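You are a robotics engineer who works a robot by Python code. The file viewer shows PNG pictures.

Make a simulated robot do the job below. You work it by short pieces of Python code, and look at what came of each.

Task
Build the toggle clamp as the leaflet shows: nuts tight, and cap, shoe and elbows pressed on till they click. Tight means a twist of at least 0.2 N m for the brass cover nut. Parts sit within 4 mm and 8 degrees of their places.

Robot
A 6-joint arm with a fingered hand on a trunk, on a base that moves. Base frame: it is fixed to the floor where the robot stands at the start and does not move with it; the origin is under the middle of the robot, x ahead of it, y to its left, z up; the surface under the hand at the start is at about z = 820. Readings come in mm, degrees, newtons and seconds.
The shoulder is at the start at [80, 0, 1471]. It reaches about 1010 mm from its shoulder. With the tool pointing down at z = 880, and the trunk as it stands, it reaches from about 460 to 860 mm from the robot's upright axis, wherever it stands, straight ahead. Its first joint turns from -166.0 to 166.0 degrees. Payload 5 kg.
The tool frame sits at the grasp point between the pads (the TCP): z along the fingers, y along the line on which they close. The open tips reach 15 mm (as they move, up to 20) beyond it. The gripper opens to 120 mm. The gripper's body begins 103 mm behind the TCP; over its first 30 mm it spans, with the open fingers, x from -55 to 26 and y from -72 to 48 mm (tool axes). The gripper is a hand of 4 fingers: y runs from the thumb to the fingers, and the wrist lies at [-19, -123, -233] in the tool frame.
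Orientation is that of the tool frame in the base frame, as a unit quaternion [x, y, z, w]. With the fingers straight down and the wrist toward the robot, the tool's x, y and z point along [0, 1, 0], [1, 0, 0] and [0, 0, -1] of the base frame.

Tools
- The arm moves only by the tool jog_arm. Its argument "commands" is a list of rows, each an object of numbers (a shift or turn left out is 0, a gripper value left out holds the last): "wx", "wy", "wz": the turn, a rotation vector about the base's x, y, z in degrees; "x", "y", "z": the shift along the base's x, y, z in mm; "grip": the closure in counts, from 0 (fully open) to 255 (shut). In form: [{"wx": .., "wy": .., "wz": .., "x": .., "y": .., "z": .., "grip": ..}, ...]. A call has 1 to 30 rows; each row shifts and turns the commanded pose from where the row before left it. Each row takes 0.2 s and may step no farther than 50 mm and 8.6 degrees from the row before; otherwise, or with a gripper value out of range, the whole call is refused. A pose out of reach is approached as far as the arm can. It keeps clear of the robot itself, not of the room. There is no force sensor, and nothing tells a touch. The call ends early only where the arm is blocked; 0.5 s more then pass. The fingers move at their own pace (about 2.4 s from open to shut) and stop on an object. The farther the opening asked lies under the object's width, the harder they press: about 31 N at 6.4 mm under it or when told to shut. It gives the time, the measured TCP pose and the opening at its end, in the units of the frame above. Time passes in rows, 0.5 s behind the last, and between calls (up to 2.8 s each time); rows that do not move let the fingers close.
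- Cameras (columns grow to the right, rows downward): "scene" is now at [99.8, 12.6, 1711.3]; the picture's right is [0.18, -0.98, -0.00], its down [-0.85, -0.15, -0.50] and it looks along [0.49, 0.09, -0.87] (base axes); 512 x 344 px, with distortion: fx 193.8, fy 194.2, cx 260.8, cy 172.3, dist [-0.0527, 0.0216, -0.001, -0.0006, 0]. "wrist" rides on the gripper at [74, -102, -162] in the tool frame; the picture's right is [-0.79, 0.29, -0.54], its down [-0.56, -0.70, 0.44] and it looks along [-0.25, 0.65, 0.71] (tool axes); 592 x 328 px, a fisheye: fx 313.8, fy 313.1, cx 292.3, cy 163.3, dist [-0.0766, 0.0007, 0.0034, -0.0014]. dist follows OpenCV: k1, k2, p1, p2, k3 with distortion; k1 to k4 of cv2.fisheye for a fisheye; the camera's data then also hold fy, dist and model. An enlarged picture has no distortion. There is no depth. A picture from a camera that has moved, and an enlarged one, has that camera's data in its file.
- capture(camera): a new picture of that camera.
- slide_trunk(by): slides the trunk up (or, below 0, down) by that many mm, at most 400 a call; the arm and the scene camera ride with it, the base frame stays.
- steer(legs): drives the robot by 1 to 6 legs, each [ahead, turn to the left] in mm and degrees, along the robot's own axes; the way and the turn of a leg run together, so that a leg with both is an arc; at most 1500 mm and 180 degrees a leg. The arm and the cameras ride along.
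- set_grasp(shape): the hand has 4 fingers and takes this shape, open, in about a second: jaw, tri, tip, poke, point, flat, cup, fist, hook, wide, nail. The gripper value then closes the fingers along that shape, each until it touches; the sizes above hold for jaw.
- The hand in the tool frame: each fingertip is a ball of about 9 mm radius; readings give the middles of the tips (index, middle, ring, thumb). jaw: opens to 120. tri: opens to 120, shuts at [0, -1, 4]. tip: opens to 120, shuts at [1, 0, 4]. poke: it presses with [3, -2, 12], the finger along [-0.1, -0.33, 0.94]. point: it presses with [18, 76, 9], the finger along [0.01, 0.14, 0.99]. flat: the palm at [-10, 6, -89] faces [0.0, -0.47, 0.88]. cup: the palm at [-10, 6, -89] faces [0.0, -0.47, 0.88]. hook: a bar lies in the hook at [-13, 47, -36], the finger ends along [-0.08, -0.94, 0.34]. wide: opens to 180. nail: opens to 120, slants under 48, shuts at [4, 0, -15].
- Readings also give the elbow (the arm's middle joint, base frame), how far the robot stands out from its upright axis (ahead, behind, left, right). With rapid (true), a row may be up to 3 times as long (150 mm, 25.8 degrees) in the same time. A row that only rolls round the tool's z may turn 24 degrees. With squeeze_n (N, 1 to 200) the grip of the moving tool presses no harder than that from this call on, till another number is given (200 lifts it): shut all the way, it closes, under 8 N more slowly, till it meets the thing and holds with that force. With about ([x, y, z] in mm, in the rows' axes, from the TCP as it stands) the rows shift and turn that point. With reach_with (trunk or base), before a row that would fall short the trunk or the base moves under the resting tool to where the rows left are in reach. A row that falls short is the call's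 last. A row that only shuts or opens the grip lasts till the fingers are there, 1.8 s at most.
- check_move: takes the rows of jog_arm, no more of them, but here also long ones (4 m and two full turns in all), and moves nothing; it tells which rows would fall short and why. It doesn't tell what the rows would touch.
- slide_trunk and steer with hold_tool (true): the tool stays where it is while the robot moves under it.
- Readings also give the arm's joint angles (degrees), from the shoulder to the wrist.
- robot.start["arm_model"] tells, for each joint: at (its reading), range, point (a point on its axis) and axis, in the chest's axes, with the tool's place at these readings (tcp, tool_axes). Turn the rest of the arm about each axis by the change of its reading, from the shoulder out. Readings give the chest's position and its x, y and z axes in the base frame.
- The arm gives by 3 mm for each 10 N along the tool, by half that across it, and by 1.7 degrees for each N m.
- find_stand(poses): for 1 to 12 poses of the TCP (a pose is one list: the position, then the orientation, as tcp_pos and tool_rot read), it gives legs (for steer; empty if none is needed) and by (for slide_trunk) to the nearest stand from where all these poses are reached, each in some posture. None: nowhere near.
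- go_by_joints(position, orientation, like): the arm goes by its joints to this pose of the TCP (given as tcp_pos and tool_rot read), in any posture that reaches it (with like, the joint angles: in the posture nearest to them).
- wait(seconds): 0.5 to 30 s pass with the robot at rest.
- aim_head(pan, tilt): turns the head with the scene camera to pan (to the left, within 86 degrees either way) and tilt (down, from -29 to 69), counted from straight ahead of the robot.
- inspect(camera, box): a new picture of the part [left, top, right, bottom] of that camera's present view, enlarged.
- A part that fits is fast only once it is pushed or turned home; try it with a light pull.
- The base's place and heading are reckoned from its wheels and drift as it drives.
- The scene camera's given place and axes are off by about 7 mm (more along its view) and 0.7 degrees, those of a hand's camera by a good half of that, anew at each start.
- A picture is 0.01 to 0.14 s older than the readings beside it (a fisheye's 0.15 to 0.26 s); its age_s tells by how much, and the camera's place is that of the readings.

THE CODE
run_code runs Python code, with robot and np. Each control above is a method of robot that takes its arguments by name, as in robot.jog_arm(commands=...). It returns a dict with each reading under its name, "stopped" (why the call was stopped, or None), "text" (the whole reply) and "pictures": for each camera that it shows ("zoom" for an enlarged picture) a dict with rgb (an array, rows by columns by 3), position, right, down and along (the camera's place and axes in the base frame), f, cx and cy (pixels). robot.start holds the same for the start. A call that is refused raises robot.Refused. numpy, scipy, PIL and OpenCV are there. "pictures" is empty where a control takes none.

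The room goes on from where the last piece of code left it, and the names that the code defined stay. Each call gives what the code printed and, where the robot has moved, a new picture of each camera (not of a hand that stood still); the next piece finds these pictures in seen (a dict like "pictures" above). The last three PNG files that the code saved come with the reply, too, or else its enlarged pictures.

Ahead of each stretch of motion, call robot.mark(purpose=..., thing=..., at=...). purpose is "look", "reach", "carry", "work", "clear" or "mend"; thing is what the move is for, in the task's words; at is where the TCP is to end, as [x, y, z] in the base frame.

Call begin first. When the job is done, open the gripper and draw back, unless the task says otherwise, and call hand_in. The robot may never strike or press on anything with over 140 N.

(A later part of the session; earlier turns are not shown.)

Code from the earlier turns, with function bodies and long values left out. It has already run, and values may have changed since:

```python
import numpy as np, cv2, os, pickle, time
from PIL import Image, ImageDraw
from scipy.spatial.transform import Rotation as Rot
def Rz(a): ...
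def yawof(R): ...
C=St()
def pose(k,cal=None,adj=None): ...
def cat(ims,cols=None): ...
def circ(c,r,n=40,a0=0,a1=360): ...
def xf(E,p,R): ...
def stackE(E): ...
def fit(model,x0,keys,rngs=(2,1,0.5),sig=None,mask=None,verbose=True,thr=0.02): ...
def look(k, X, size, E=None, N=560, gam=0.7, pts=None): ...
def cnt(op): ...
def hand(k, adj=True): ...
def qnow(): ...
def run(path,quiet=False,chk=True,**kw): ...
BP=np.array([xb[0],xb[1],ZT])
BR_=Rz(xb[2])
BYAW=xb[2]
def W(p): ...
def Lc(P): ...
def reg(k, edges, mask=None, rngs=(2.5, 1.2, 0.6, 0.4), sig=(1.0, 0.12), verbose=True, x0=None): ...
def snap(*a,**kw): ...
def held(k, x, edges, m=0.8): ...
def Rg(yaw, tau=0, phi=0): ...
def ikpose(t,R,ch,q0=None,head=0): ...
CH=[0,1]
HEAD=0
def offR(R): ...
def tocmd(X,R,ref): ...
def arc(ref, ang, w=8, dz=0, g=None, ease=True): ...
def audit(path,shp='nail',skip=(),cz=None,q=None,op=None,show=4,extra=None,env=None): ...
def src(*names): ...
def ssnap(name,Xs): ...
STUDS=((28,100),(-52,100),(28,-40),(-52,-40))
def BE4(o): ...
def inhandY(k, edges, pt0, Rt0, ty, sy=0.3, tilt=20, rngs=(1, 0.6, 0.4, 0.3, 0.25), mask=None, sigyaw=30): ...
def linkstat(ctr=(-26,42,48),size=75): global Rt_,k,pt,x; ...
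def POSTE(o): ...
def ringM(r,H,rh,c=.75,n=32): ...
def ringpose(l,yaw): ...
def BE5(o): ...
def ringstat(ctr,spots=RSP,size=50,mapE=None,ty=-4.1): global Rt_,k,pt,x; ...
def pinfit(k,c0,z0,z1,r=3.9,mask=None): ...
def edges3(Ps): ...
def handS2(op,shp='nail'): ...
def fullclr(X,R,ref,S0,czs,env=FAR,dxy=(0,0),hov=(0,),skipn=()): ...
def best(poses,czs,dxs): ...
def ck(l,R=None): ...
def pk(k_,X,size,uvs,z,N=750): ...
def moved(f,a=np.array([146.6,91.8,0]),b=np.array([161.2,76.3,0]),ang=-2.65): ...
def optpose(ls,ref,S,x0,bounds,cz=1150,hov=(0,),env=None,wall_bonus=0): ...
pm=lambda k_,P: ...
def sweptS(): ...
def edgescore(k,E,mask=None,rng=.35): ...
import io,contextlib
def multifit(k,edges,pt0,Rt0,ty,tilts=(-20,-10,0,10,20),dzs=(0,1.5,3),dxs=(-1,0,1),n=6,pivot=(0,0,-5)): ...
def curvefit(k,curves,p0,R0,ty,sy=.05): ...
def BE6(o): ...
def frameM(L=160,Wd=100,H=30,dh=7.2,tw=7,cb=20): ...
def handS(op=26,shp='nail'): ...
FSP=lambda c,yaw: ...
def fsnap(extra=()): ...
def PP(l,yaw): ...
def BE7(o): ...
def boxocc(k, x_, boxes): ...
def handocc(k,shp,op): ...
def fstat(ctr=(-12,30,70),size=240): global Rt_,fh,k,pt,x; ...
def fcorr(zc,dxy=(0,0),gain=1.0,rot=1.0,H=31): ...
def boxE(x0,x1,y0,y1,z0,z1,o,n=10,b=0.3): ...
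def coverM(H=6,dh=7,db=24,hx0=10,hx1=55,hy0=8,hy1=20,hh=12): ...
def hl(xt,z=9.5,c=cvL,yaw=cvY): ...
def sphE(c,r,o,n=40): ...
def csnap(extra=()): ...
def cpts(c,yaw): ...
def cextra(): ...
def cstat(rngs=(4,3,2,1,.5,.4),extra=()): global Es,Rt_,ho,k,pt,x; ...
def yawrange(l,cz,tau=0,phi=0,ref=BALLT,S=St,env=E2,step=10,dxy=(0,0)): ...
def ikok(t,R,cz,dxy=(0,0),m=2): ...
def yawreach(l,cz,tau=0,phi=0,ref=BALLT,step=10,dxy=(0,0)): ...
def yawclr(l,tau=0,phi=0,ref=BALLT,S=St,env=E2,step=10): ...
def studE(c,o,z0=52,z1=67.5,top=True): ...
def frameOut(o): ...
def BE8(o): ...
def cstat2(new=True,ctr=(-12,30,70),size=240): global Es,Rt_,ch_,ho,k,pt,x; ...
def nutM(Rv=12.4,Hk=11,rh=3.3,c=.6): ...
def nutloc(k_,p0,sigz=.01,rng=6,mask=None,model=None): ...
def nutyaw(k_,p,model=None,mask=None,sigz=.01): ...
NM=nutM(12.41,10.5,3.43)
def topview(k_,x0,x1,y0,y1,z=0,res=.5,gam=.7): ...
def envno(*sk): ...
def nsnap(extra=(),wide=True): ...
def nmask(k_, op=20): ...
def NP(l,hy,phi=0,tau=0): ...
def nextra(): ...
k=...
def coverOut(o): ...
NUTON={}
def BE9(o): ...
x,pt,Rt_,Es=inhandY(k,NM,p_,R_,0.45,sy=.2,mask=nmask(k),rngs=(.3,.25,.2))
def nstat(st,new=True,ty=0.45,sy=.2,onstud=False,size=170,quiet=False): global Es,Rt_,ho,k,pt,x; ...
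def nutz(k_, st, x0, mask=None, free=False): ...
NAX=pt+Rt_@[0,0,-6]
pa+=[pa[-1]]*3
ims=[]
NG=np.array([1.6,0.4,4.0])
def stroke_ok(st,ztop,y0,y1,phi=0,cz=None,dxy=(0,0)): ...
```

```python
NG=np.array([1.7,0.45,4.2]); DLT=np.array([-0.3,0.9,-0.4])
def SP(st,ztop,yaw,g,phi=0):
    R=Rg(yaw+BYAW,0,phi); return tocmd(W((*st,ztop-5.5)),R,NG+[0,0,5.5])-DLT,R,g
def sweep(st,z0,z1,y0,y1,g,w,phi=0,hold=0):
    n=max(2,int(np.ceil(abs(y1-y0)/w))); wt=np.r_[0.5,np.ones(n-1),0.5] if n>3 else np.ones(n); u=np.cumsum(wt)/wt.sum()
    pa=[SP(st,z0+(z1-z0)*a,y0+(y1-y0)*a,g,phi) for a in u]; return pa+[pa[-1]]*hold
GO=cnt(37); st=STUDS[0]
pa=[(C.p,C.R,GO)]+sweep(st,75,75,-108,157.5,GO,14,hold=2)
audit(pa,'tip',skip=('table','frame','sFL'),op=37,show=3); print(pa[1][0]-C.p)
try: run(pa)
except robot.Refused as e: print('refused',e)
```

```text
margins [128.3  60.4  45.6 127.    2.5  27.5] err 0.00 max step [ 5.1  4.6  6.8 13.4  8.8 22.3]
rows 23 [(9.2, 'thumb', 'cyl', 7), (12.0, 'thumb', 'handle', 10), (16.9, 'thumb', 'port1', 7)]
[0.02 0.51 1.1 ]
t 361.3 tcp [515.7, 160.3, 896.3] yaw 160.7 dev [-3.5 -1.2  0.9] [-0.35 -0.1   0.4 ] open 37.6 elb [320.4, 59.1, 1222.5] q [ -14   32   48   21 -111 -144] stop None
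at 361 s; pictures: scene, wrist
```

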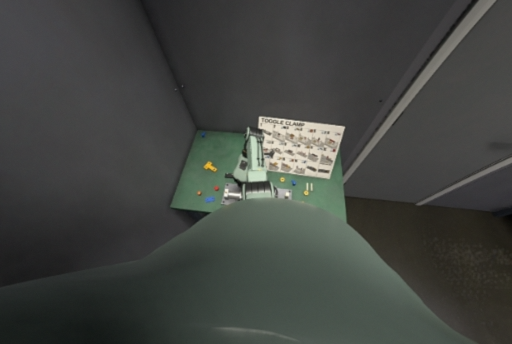

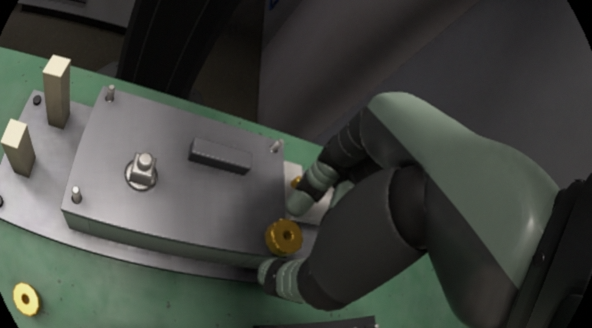

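```python
def nchk(st,z0,y0=None,op=37,pic=True,size=170):
    global k,nv
    k=snap([(W((*st,z0-5)),45),(W((*st,z0-2)),22),(W((*st,56)),100)]+[(W((*c,62)),45) for c in STUDS if c!=st]+[(W((-12,30,56)),200),(W((-26,52,62)),80),(W((-26,121,58)),50),(W((-51,-90,75)),45),(W((0,-107,56)),45)])
    ho=handocc(k,'tip',op); x0=np.r_[W((*st,z0)),0,0,0]; hd=held(k,x0,NM,2); oc=[held(k,np.r_[W((*c,z)),0,0,0],NM,1.5) for c,z in NUTON.items() if c!=st]
    def mk(k_,P):
        m=ho(k_,P)&hd(k_,P)
        for f in oc: m&=f(k_,P)
        return m
    E=reg(k,BE9,mask=mk,rngs=(3,1.5,.8,.5,.3),verbose=False); nm=nmask(k,op); c=[]
    for yy in (range(0,30,6) if y0 is None else [y0]):
        with contextlib.redirect_stdout(io.StringIO()): v,En=nutz(k,st,np.r_[x0[:3],yy+BYAW],nm)
        c.append((edgescore(k,En,nm),v,En))
    s,v,En=max(c,key=lambda r:r[0]); t,R=hand(k); hy=yawof(R)-BYAW; nv=v
    rel=(v[3]-BYAW-15-hy+15)%30-15
    print('top %.2f flats %.1f hand %.1f rel %.1f off'%(v[2],(v[3]-BYAW-15)%30,hy,rel),v[:2],'in tool',R.T@(W((st[0]+v[0],st[1]+v[1],v[2]))-t),'map-cmd',t-C.p-offR(C.R),'sc %.3f'%s,np.array(C.r['fingertips'])[[0,3]].tolist())
    if pic:
        P,T=stackE(E); m=mk(k,P)
        cat([look(k,W((*st,62)),size,[(P[m],T[m])],N=600),look(k,W((*st,v[2]-6)),50,En,N=600),look(k,W((*st,v[2]-1.5)),14,xf([circ([*st,69.2],2.0,30)],BP,BR_),N=600,gam=.5)]).save('a.png')
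    return v
NUTON[st]=75
v=nchk(st,75)
```

```text
view w124
top 75.07 flats 9.9 hand 158.0 rel 2.0 off [-0.08 -0.1 ] in tool [ 1.76 -0.65  4.34] map-cmd [-1.41  1.22 -0.19] sc 0.054 [[0.0, 28.2, 3.6], [-0.6, -28.6, 3.8]]
at 361 s; pictures: a.png
```

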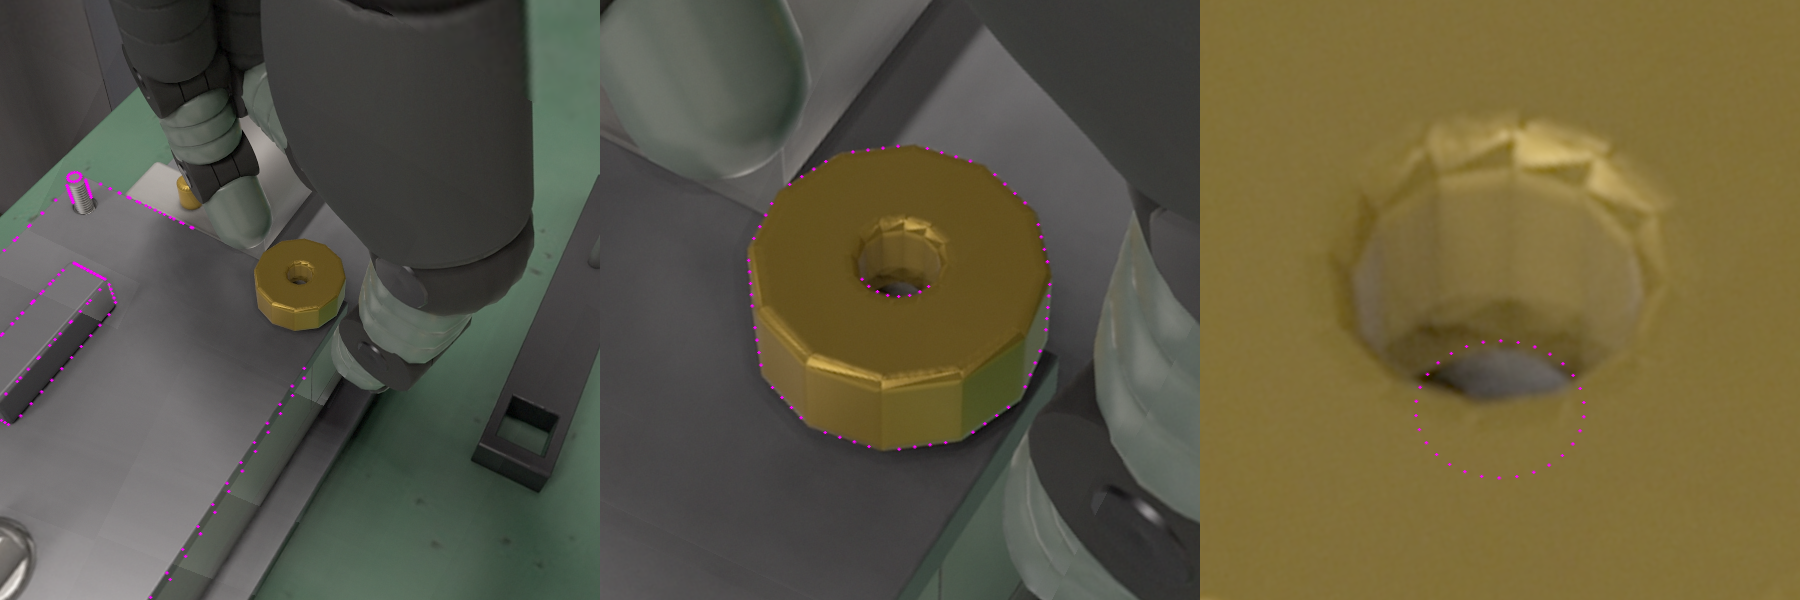

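```python
DLT=np.array([-0.6,1.0,-0.3])
pa=[SP(st,75,157.5,GO),SP(st,75,157.5,255)]+sweep(st,75,74.9,157.5,112.5,255,8.4,hold=3)
pa=[pa[0],(pa[0][0],pa[0][1],255)]+pa[2:]
run(pa,squeeze_n=28); v=nchk(st,75,op=20)
```

```text
t 364.6 tcp [517.7, 160.2, 894.4] yaw 115.7 dev [-2.3  0.  -0.8] [-0.05  0.22  0.34] open 15.8 elb [251.3, 22.1, 1178.8] q [  -6   20   68   35 -100 -107] stop None
view w125
top 74.77 flats 24.1 hand 112.7 rel 1.4 off [-0.08  0.02] in tool [ 3.16 -0.1   3.95] map-cmd [ 0.43  2.15 -0.69] sc 0.054 [[3.1, 16.4, 5.1], [1.7, -18.1, 2.8]]
at 365 s; pictures: scene, wrist, a.png
```

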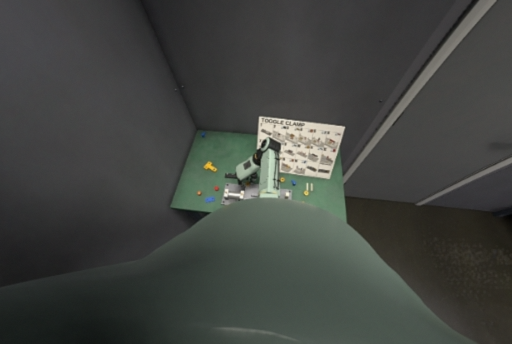

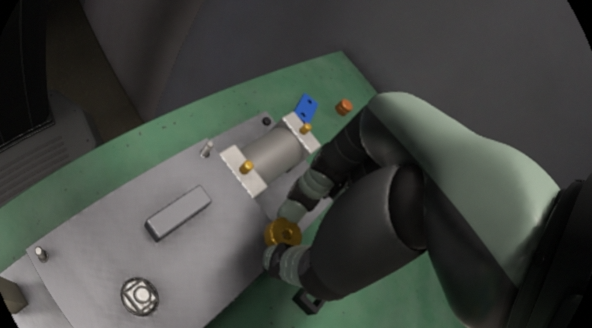

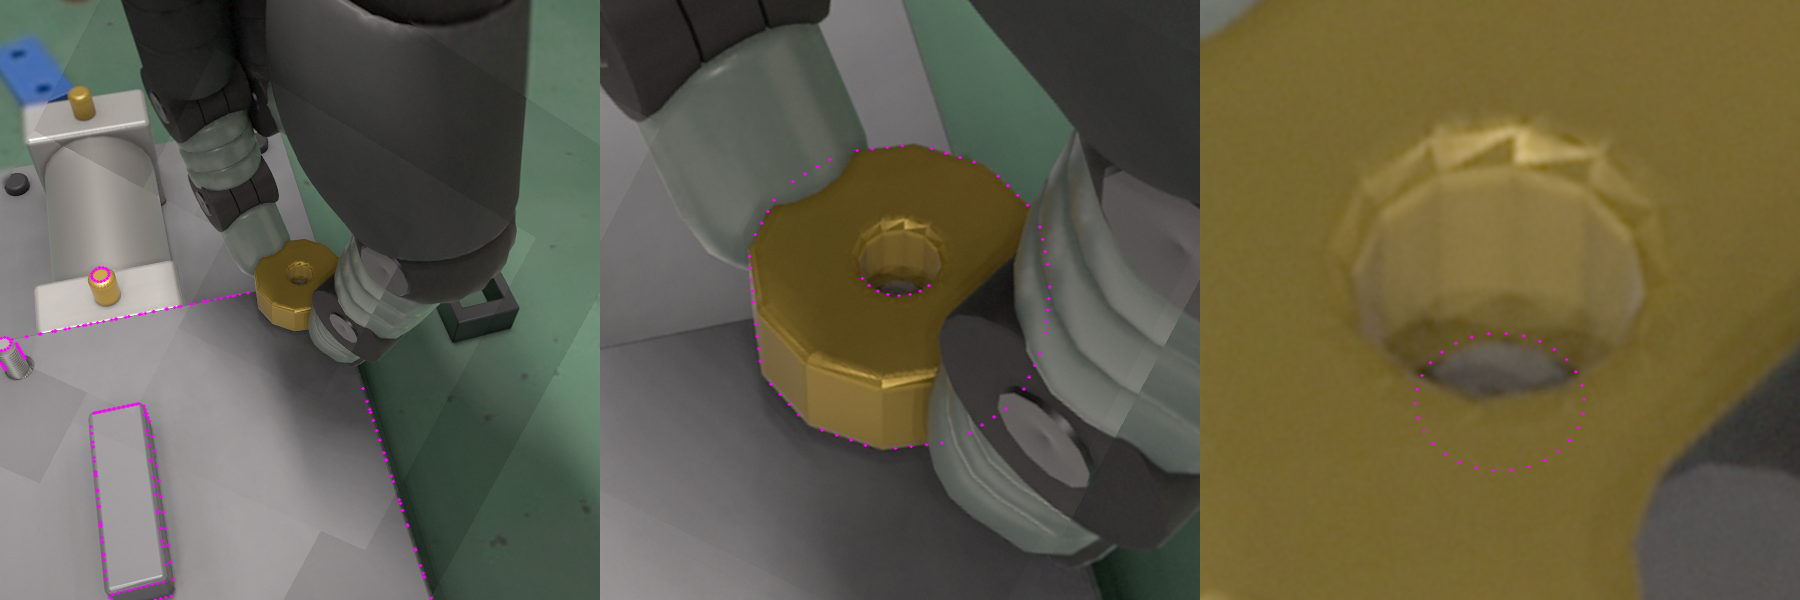

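```python
DLT=np.array([-0.3,1.2,-0.3])
def back(st,z,y1,y0,phi=0,w=14,hold=2): return [(C.p,C.R,GO)]+sweep(st,z,z,y1,y0,GO,w,phi,hold=hold)
run(sweep(st,74.9,74.3,112.5,-112.5,255,9,hold=3)); v=nchk(st,74.3,op=20,pic=False)
run(back(st,74.3,-112.5,157.5)); v=nchk(st,74.3)
```

```text
t 370.5 tcp [512.8, 162.1, 895.9] yaw -109.5 dev [-3.9  0.9  1.3] [-0.08 -0.45  0.24] open 15.8 elb [249.3, 110.4, 1194.9] q [ -32   24   62  -24 -114  137] stop None
view w126
top 73.97 flats 29.1 hand -112.3 rel -8.6 off [ 0.16 -0.22] in tool [3.37 0.17 4.34] map-cmd [-1.83  1.29 -0.51] sc 0.054 [[1.0, 17.7, 4.9], [1.2, -17.7, 2.8]]
t 376.6 tcp [514.8, 160.8, 896.2] yaw 160.8 dev [-4.4 -0.4  1.6] [-0.13  0.19  0.47] open 37.0 elb [319.2, 64.5, 1225.6] q [ -14   32   48   21 -111 -145] stop None
view w127
top 74.34 flats 0.9 hand 157.6 rel -6.8 off [-0.02 -0.09] in tool [2.19 0.37 3.9 ] map-cmd [-0.23  1.58 -0.56] sc 0.052 [[-0.2, 27.9, 5.4], [0.0, -27.7, 2.7]]
at 377 s; pictures: scene, wrist, a.png
```

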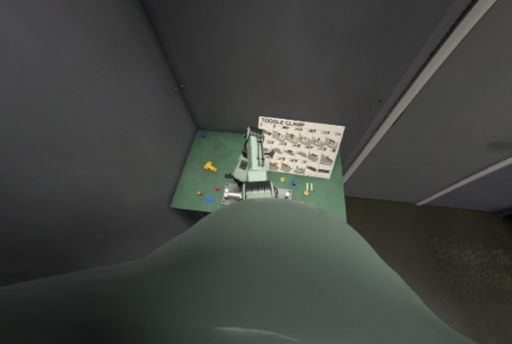

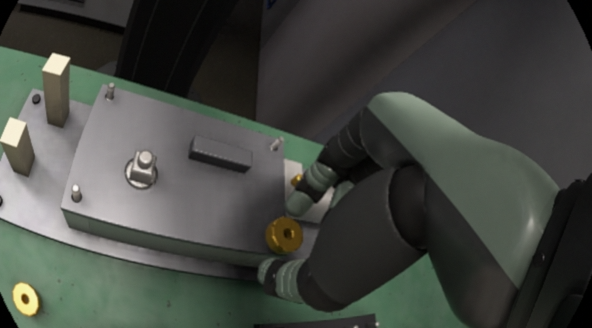

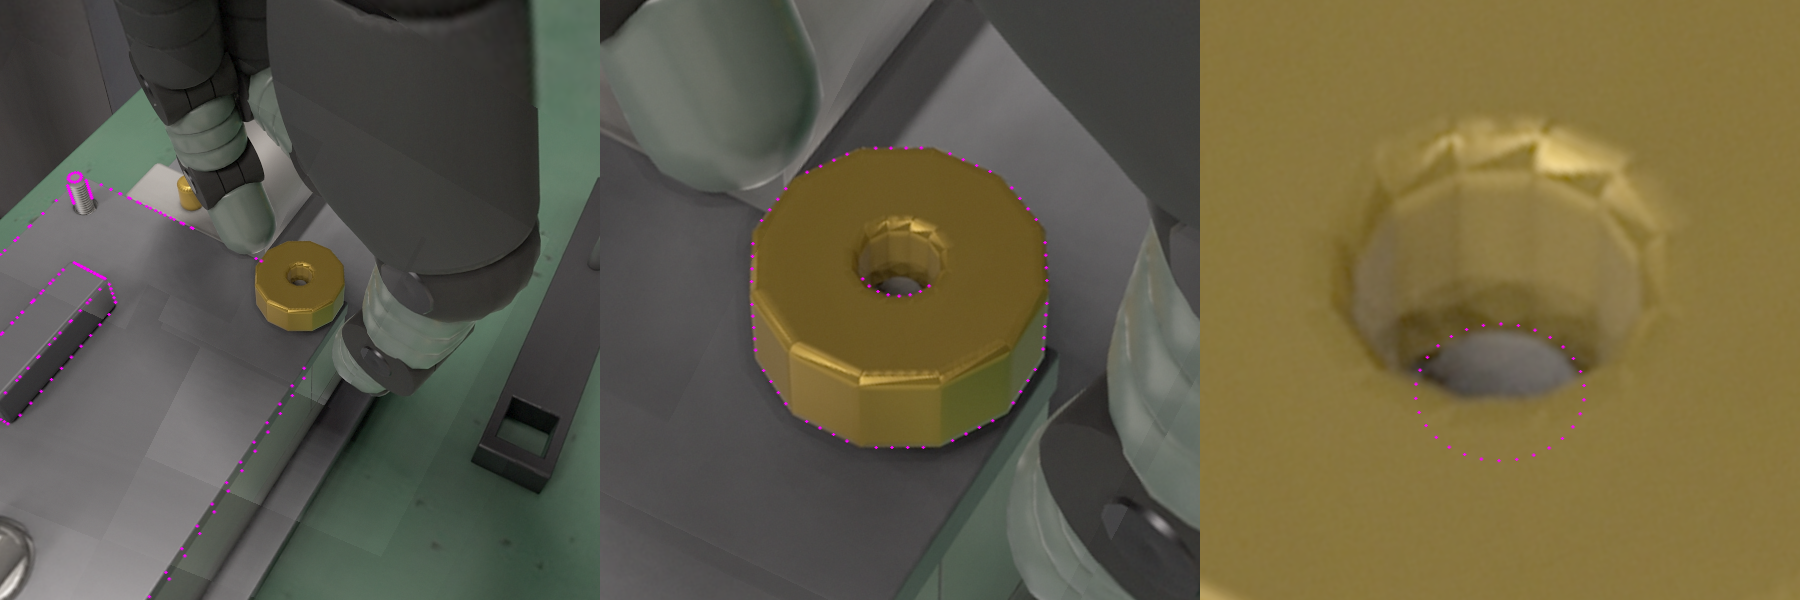

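```python
def fwd(st,z,y0,y1,phi=0,w=9,hold=1):
    return [(C.p,C.R,255)]+sweep(st,z,z-abs(y1-y0)/360,y0,y1,255,w,phi,hold=hold)
z=74.3
for i in range(2):
    run(fwd(st,z,157.5,-112.5),quiet=True); z-=.75
    run(back(st,z,-112.5,157.5)); v=nchk(st,z); z=v[2]
```

```text
t 391.3 tcp [516.0, 160.3, 895.9] yaw 160.6 dev [-3.2 -0.9  2. ] [-0.23  0.12  0.31] open 38.2 elb [319.3, 61.7, 1227.1] q [ -14   32   48   21 -111 -145] stop None
view w128
top 73.66 flats 2.3 hand 157.6 rel -5.3 off [-0.02 -0.1 ] in tool [3.03 0.26 6.1 ] map-cmd [-0.04  2.43  1.71] sc 0.051 [[0.0, 28.7, 4.6], [0.3, -27.8, 2.4]]
t 405.7 tcp [515.1, 160.4, 896.2] yaw 160.8 dev [-4.1 -0.8  3. ] [-0.39  0.15  0.47] open 36.7 elb [319.4, 61.3, 1225.0] q [ -14   32   48   20 -111 -144] stop None
view w129
top 72.80 flats 0.9 hand 157.9 rel -7.0 off [-0.07 -0.09] in tool [1.91 0.08 5.76] map-cmd [-0.64  1.44  1.15] sc 0.052 [[1.5, 27.2, 5.0], [-0.6, -28.4, 2.3]]
at 406 s; pictures: scene, wrist, a.png
```

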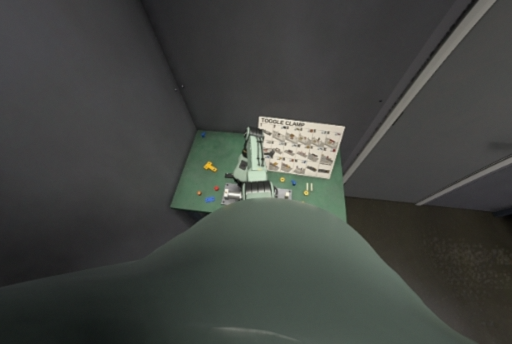

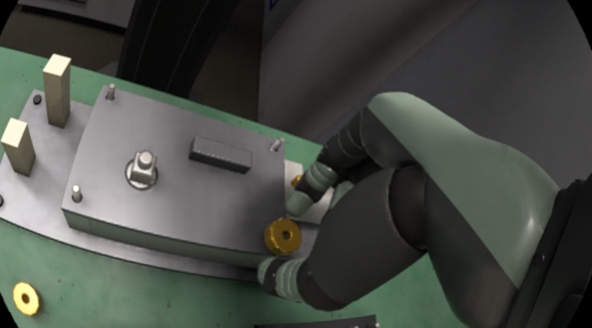

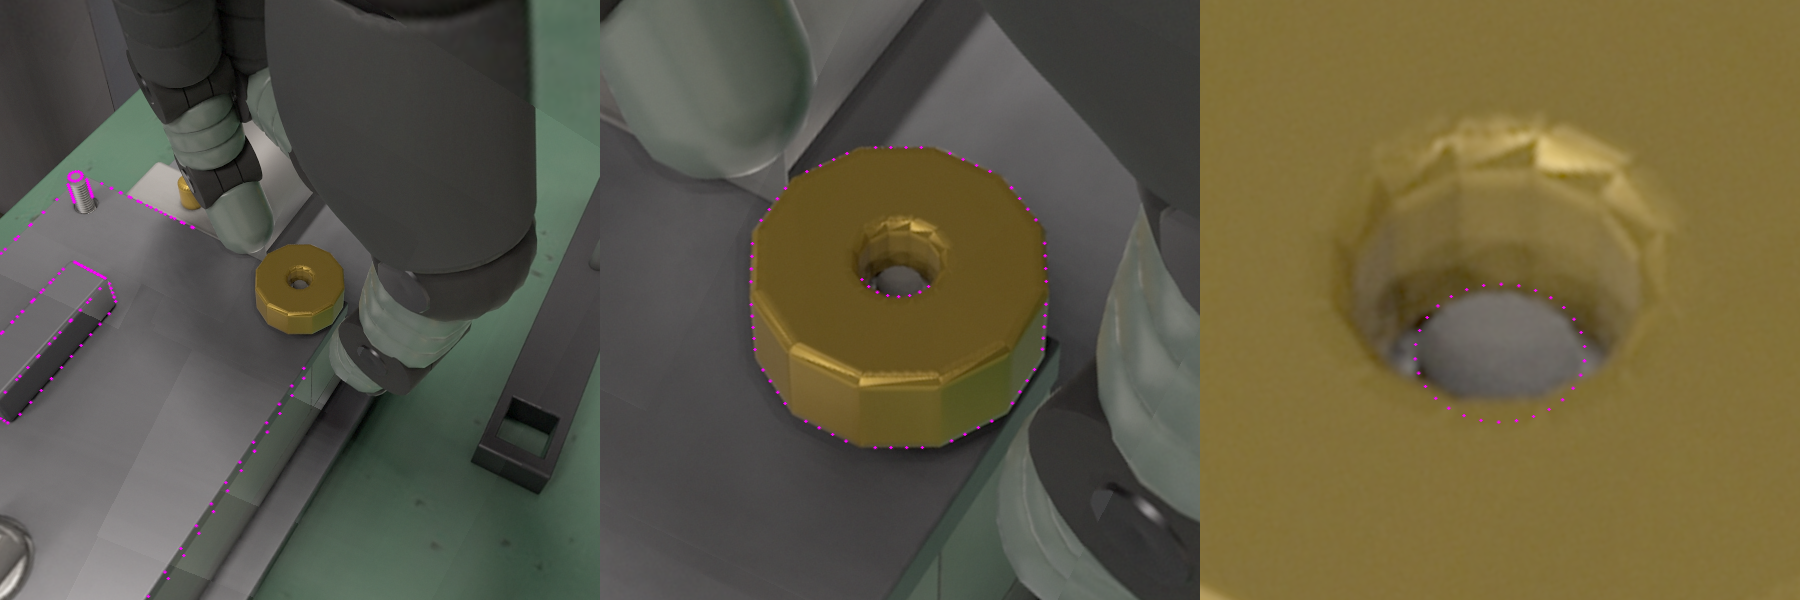

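```python
z=72.4
run(fwd(st,z,157.5,22.5,hold=3)); v=nchk(st,72.4,op=20)
```

```text
t 410.8 tcp [516.3, 157.1, 895.8] yaw 25.8 dev [-1.7 -1.1  3.5] [0.32 0.07 0.52] open 17.7 elb [83.3, 4.1, 1141.2] q [-14  -5  99   8 -58 -14] stop None
view w130
top 73.14 flats 13.8 hand 22.9 rel -9.1 off [0.01 0.16] in tool [3.43 0.06 7.11] map-cmd [ 0.82 -0.11  3.69] sc 0.040 [[4.0, 16.7, 5.0], [2.1, -17.8, 3.1]]
at 411 s; pictures: scene, wrist, a.png
```

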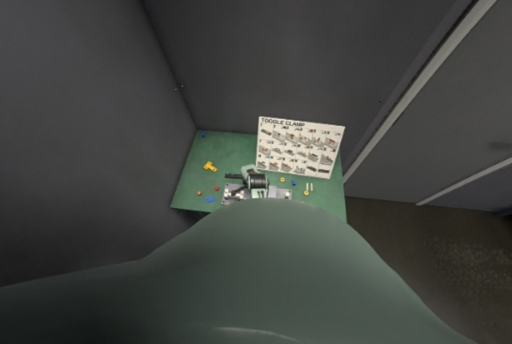

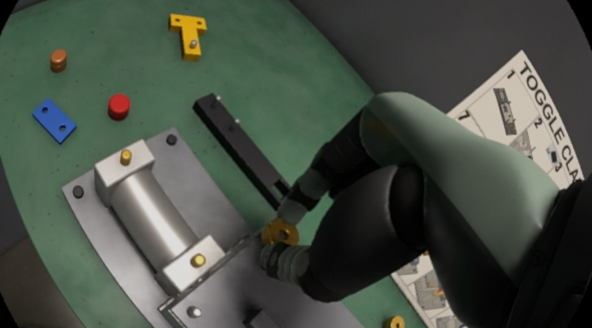

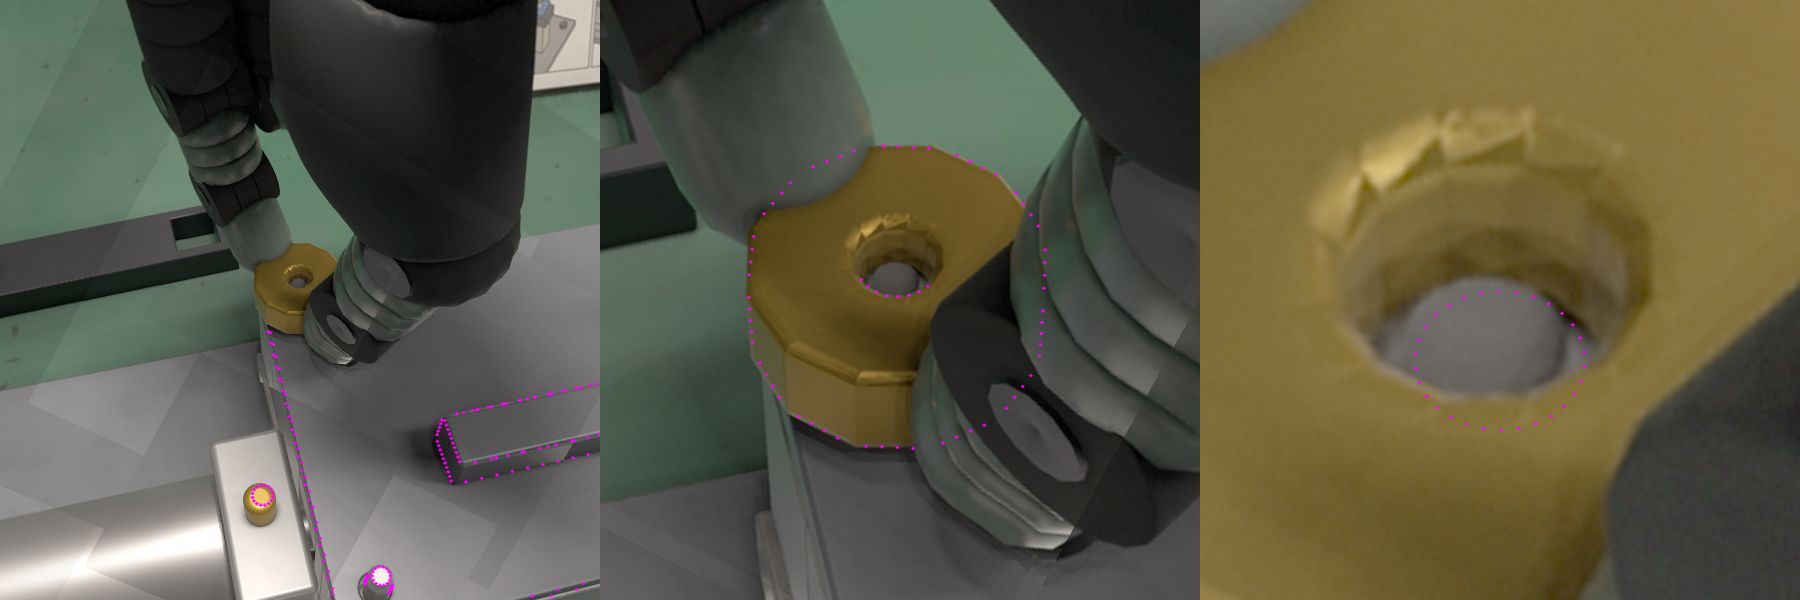

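```python
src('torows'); print(C.r['text'][:1500])
```

```text
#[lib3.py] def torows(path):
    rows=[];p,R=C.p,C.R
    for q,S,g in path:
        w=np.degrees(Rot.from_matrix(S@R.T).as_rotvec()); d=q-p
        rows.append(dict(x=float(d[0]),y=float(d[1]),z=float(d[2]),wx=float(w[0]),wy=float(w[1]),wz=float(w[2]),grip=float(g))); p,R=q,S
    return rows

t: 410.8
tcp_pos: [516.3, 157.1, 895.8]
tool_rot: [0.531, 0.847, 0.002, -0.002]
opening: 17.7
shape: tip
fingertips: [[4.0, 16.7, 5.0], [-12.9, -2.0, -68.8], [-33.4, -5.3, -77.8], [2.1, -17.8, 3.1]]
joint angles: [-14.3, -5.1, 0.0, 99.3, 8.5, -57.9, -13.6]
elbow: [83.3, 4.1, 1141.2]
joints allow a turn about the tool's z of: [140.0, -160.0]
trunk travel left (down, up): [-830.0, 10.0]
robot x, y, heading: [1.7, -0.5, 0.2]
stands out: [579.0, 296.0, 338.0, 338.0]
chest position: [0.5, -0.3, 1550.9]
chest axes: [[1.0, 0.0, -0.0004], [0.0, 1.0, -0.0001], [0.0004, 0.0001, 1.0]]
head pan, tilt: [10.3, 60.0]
at 411 s; pictures: none, as the robot has not moved
```

```python
_run0=run
def run(path,**kw):
    p0=C.p.copy(); return _run0([(p0+np.round((np.asarray(p)-p0)*10)/10,R,g) for p,R,g in path],**kw)
C.p=C.p+[0,0,3.0]
run(sweep(st,75.0,73.2,22.5,-112.5,255,9,hold=3)); v=nchk(st,72.1,op=20)
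```

```text
t 414.7 tcp [513.6, 160.0, 894.3] yaw -109.3 dev [-3.1 -1.2  0.8] [-0.32 -0.53  0.35] open 17.7 elb [247.9, 108.0, 1191.1] q [ -32   24   61  -25 -114  138] stop None
view w131
top 71.68 flats 27.0 hand -112.4 rel -10.6 off [ 0.14 -0.19] in tool [ 3.15 -0.49  6.31] map-cmd [-1.87  0.67  0.22] sc 0.045 [[4.0, 16.7, 5.0], [2.1, -17.8, 3.1]]
at 415 s; pictures: scene, wrist, a.png
```

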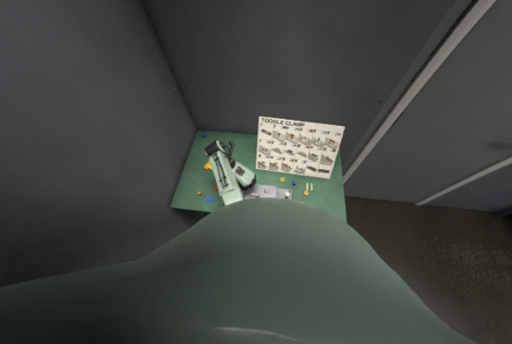

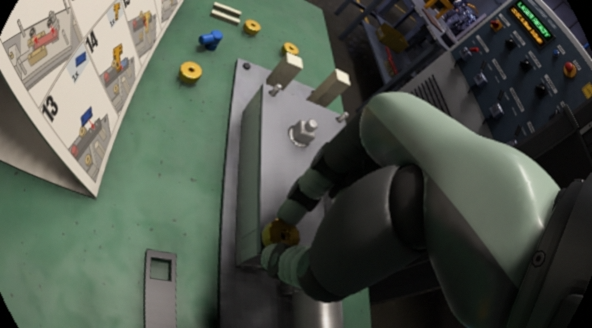

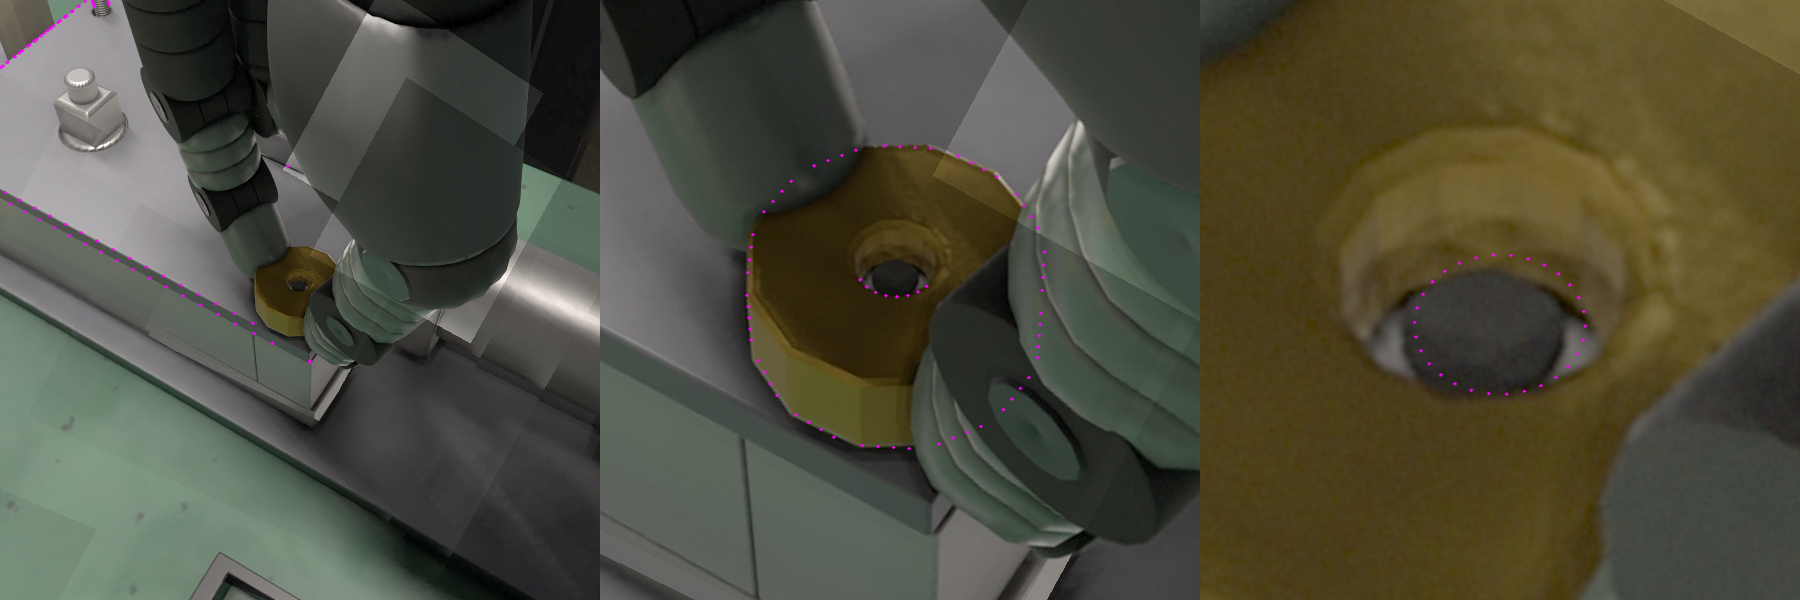

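```python
run(back(st,72.0,-112.5,150)); v=nchk(st,72)
```

```text
t 420.8 tcp [516.4, 160.9, 893.0] yaw 153.2 dev [-3.  -0.1  0.7] [-0.18  0.29  0.37] open 36.3 elb [314.2, 53.8, 1220.2] q [ -12   31   50   24 -109 -138] stop None
view w132
top 72.10 flats 3.3 hand 150.2 rel 3.1 off [-0.04 -0.1 ] in tool [2.5  0.1  4.65] map-cmd [-0.27  2.04  0.21] sc 0.053 [[-0.6, 27.3, 4.5], [-0.1, -27.8, 3.2]]
at 421 s; pictures: scene, wrist, a.png
```

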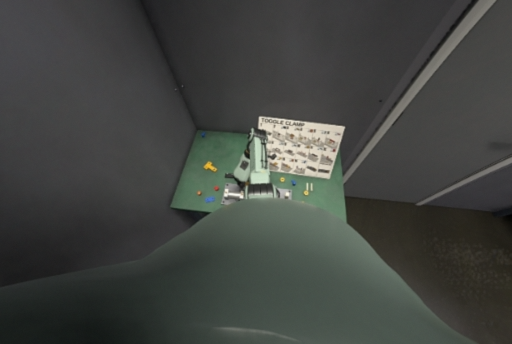

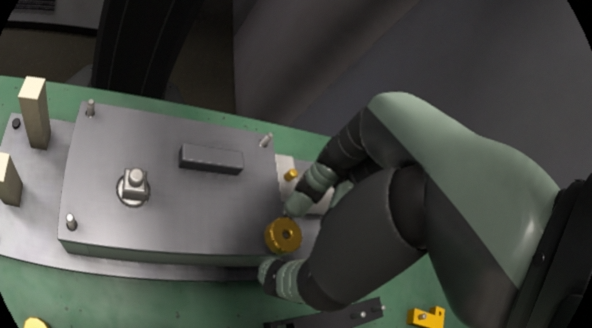

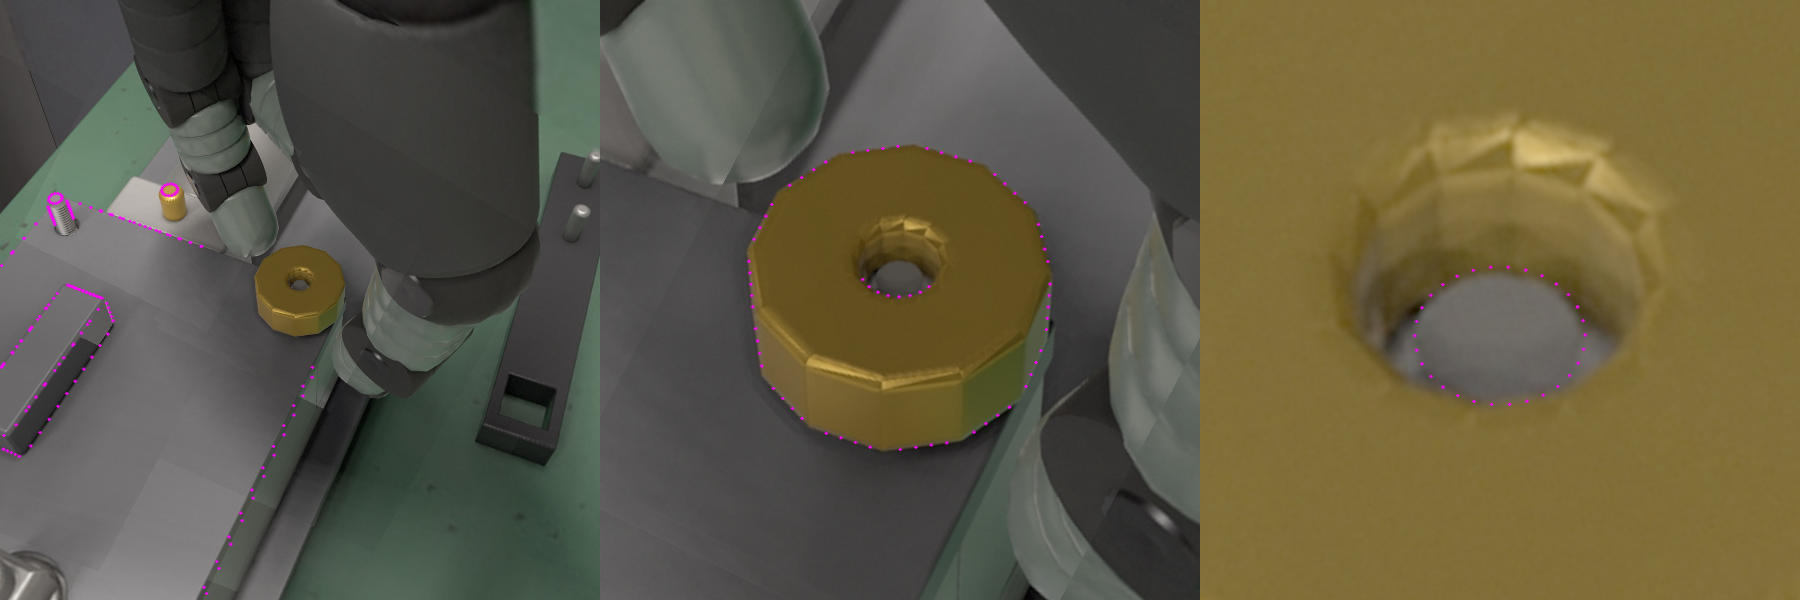

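```python
DLT=np.array([-0.3,1.5,-0.1])
run(fwd(st,72,150,105,w=7,hold=3),squeeze_n=200); v=nchk(st,72,op=20)
```

```text
t 424.4 tcp [516.0, 159.2, 891.7] yaw 107.9 dev [-3.7 -0.2 -0.3] [0.16 0.49 0.13] open 18.1 elb [237.2, 17.9, 1173.5] q [  -6   17   71   36  -96 -101] stop None
view w133
top 72.06 flats 15.6 hand 105.1 rel 0.4 off [ 0.03 -0.01] in tool [2.24 0.4  3.81] map-cmd [ 0.3   1.74 -0.37] sc 0.055 [[0.5, 17.7, 3.4], [-0.5, -18.3, 3.2]]
at 424 s; pictures: scene, wrist, a.png
```

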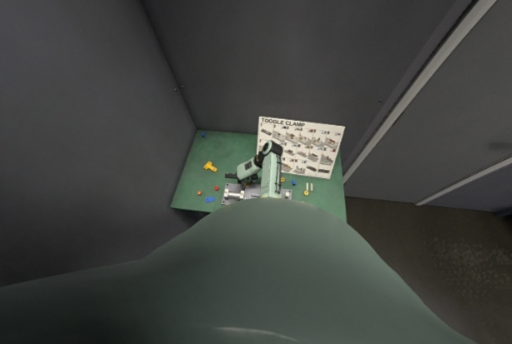

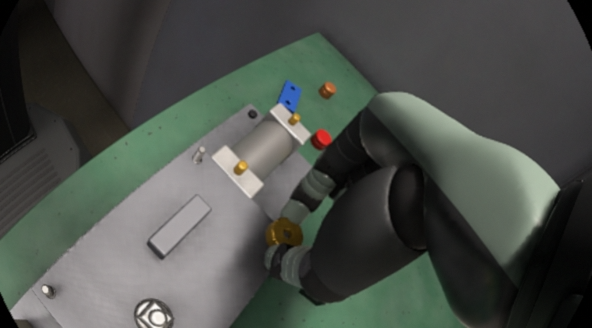

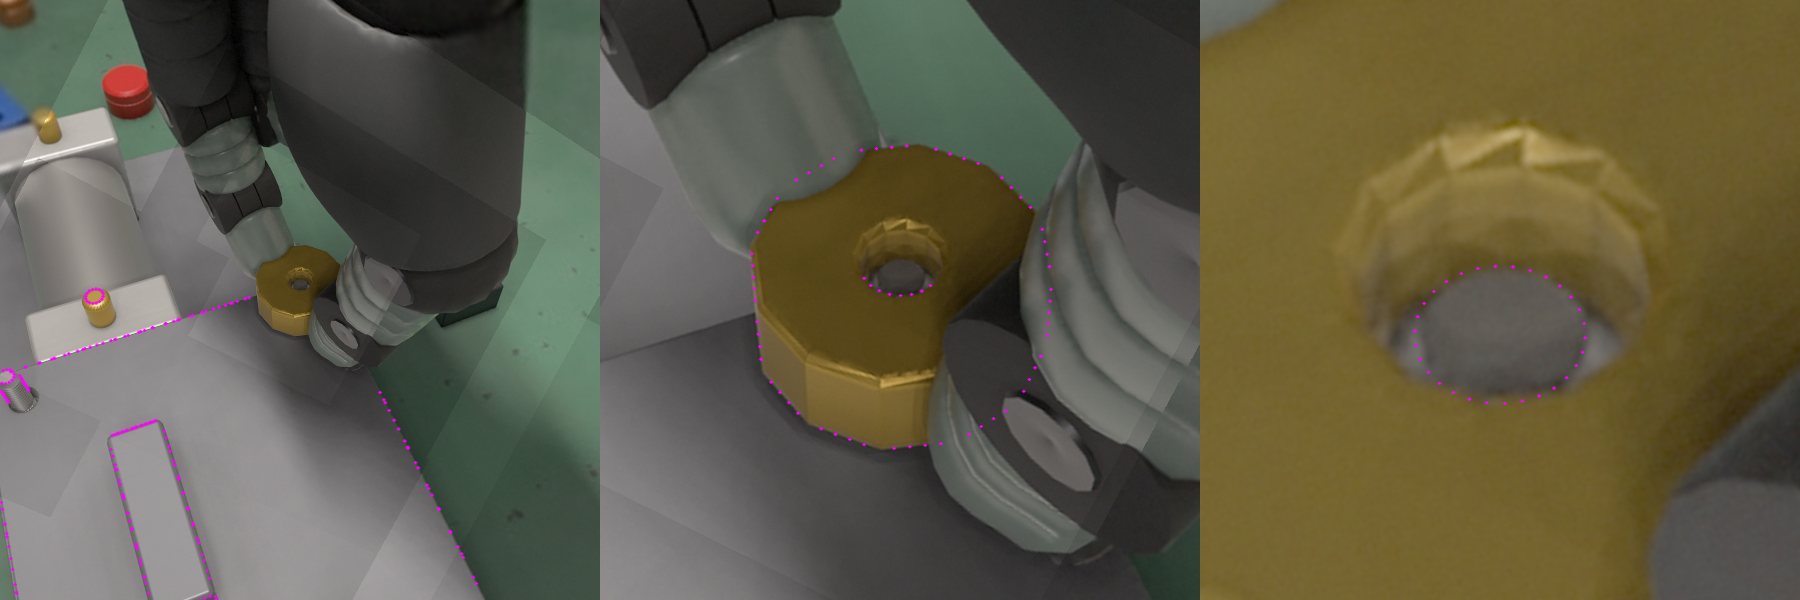

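```python
run(sweep(st,71.9,71.8,105,60,255,7,hold=3)); v=nchk(st,72,op=20)
```

```text
t 426.7 tcp [516.0, 158.6, 892.1] yaw 63.0 dev [-3.1  0.3  0.2] [0.39 0.14 0.23] open 18.0 elb [137.1, 5.9, 1144.2] q [ -6   3  90  32 -74 -61] stop None
view w134
top 72.30 flats 27.6 hand 60.2 rel -2.5 off [-0.05  0.05] in tool [2.94 0.35 3.69] map-cmd [ 0.79  1.02 -0.15] sc 0.054 [[0.5, 17.7, 3.4], [0.5, -16.5, 3.0]]
at 427 s; pictures: scene, wrist, a.png
```

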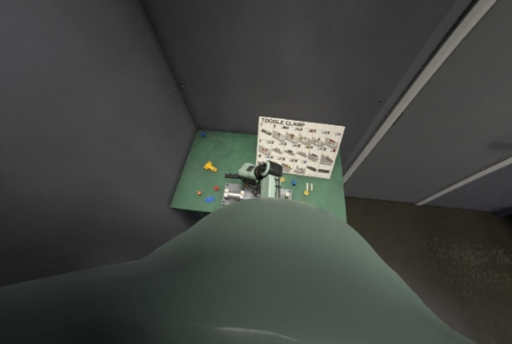

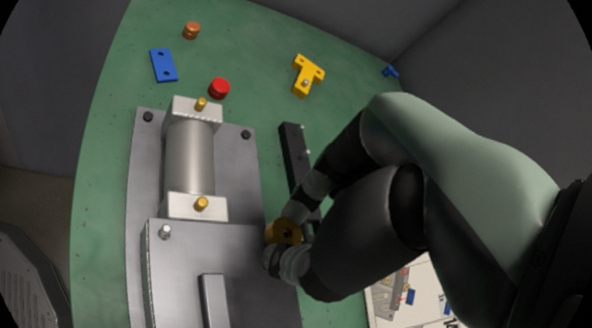

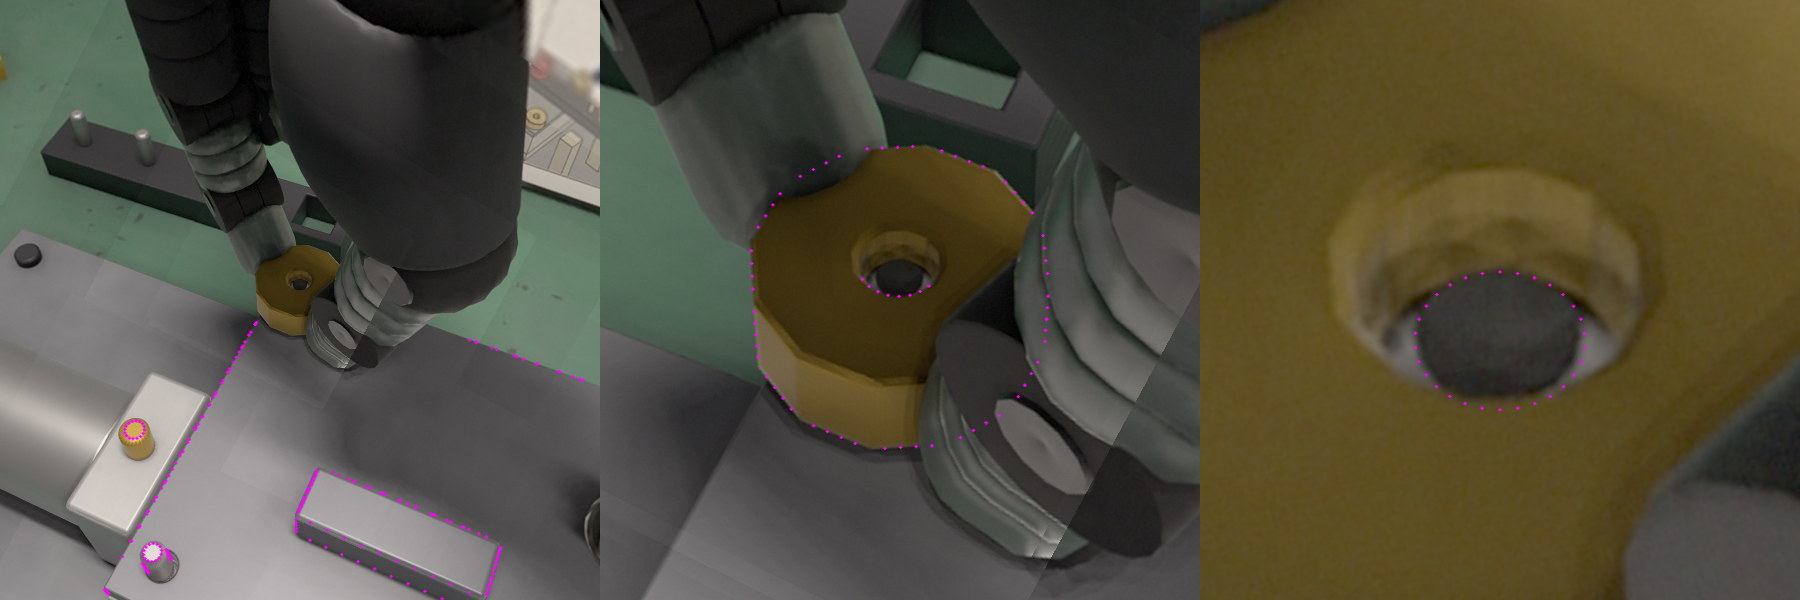

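```python
run(sweep(st,71.8,71.7,60,15,255,7,hold=3)); v=nchk(st,72,op=20)
```

```text
t 429.0 tcp [515.0, 157.5, 891.7] yaw 18.4 dev [-2.8 -0.4 -0.1] [ 0.35 -0.11  0.58] open 18.0 elb [76.2, 0.3, 1138.9] q [-17  -6  99   1 -56  -2] stop None
view w135
top 72.63 flats 12.2 hand 15.4 rel -3.2 off [0.03 0.1 ] in tool [3.07 0.25 3.99] map-cmd [0.32 0.34 0.58] sc 0.054 [[2.2, 17.8, 3.7], [1.7, -18.0, 2.8]]
at 429 s; pictures: scene, wrist, a.png
```

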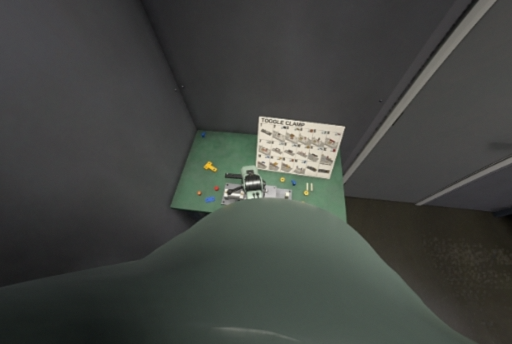

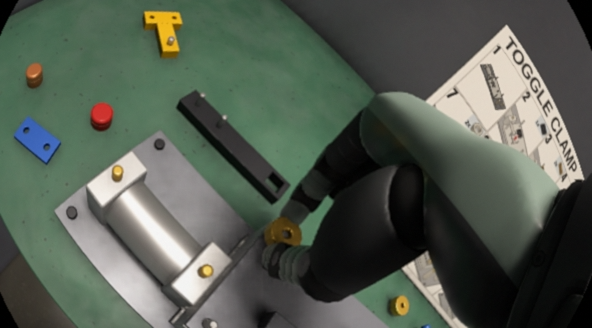

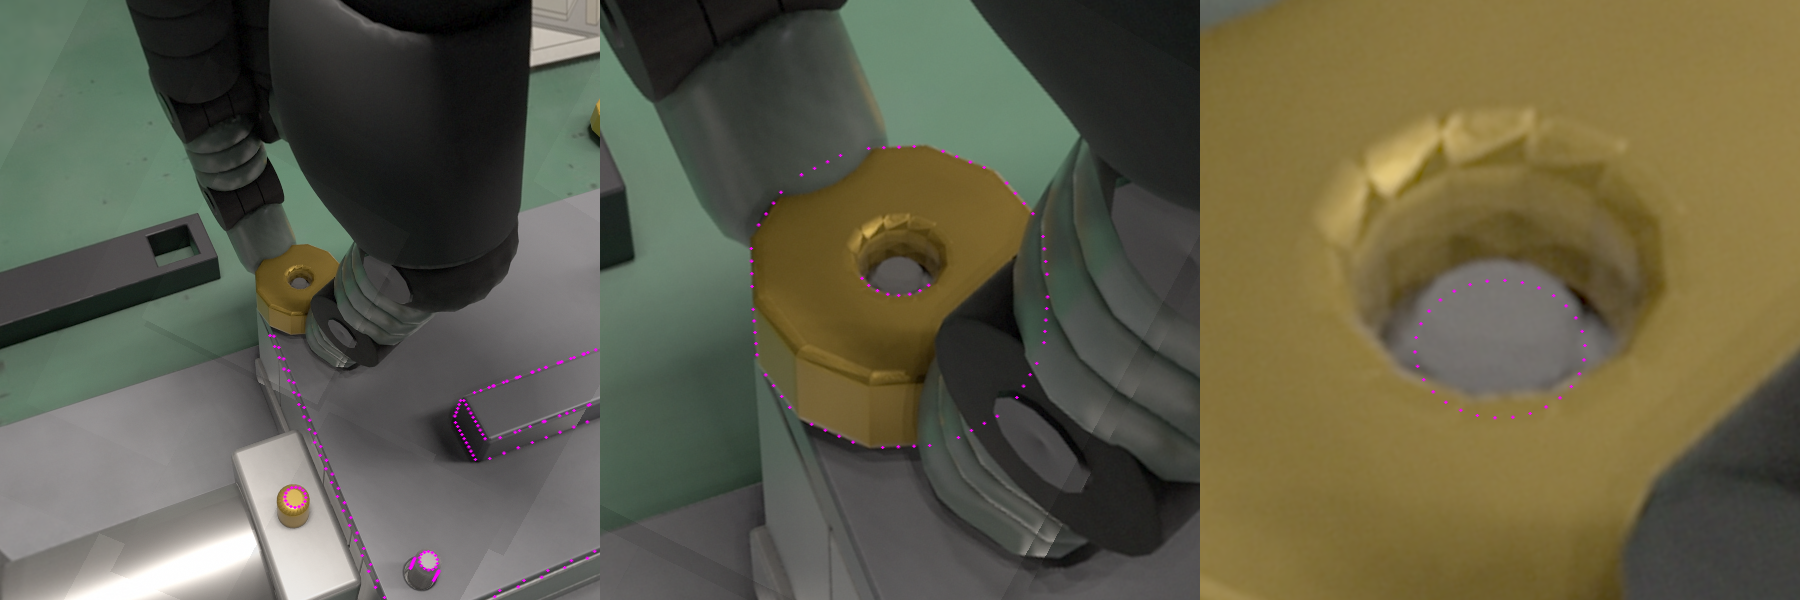

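```python
run(sweep(st,71.7,71.6,15,-30,255,7,hold=3)); v=nchk(st,72,op=20)
```

```text
t 431.3 tcp [514.6, 159.1, 893.1] yaw -27.0 dev [-2.   0.5  1.4] [ 0.14 -0.45  0.21] open 14.7 elb [102.1, 16.9, 1143.2] q [-32  -1  95 -32 -74  62] stop None
view w136
top 71.70 flats 2.7 hand -29.7 rel 2.4 off [0.18 0.09] in tool [ 2.41 -0.08  4.61] map-cmd [-0.    0.69  0.37] sc 0.054 [[2.2, 14.8, 4.4], [-1.4, -16.5, 3.0]]
at 431 s; pictures: scene, wrist, a.png
```

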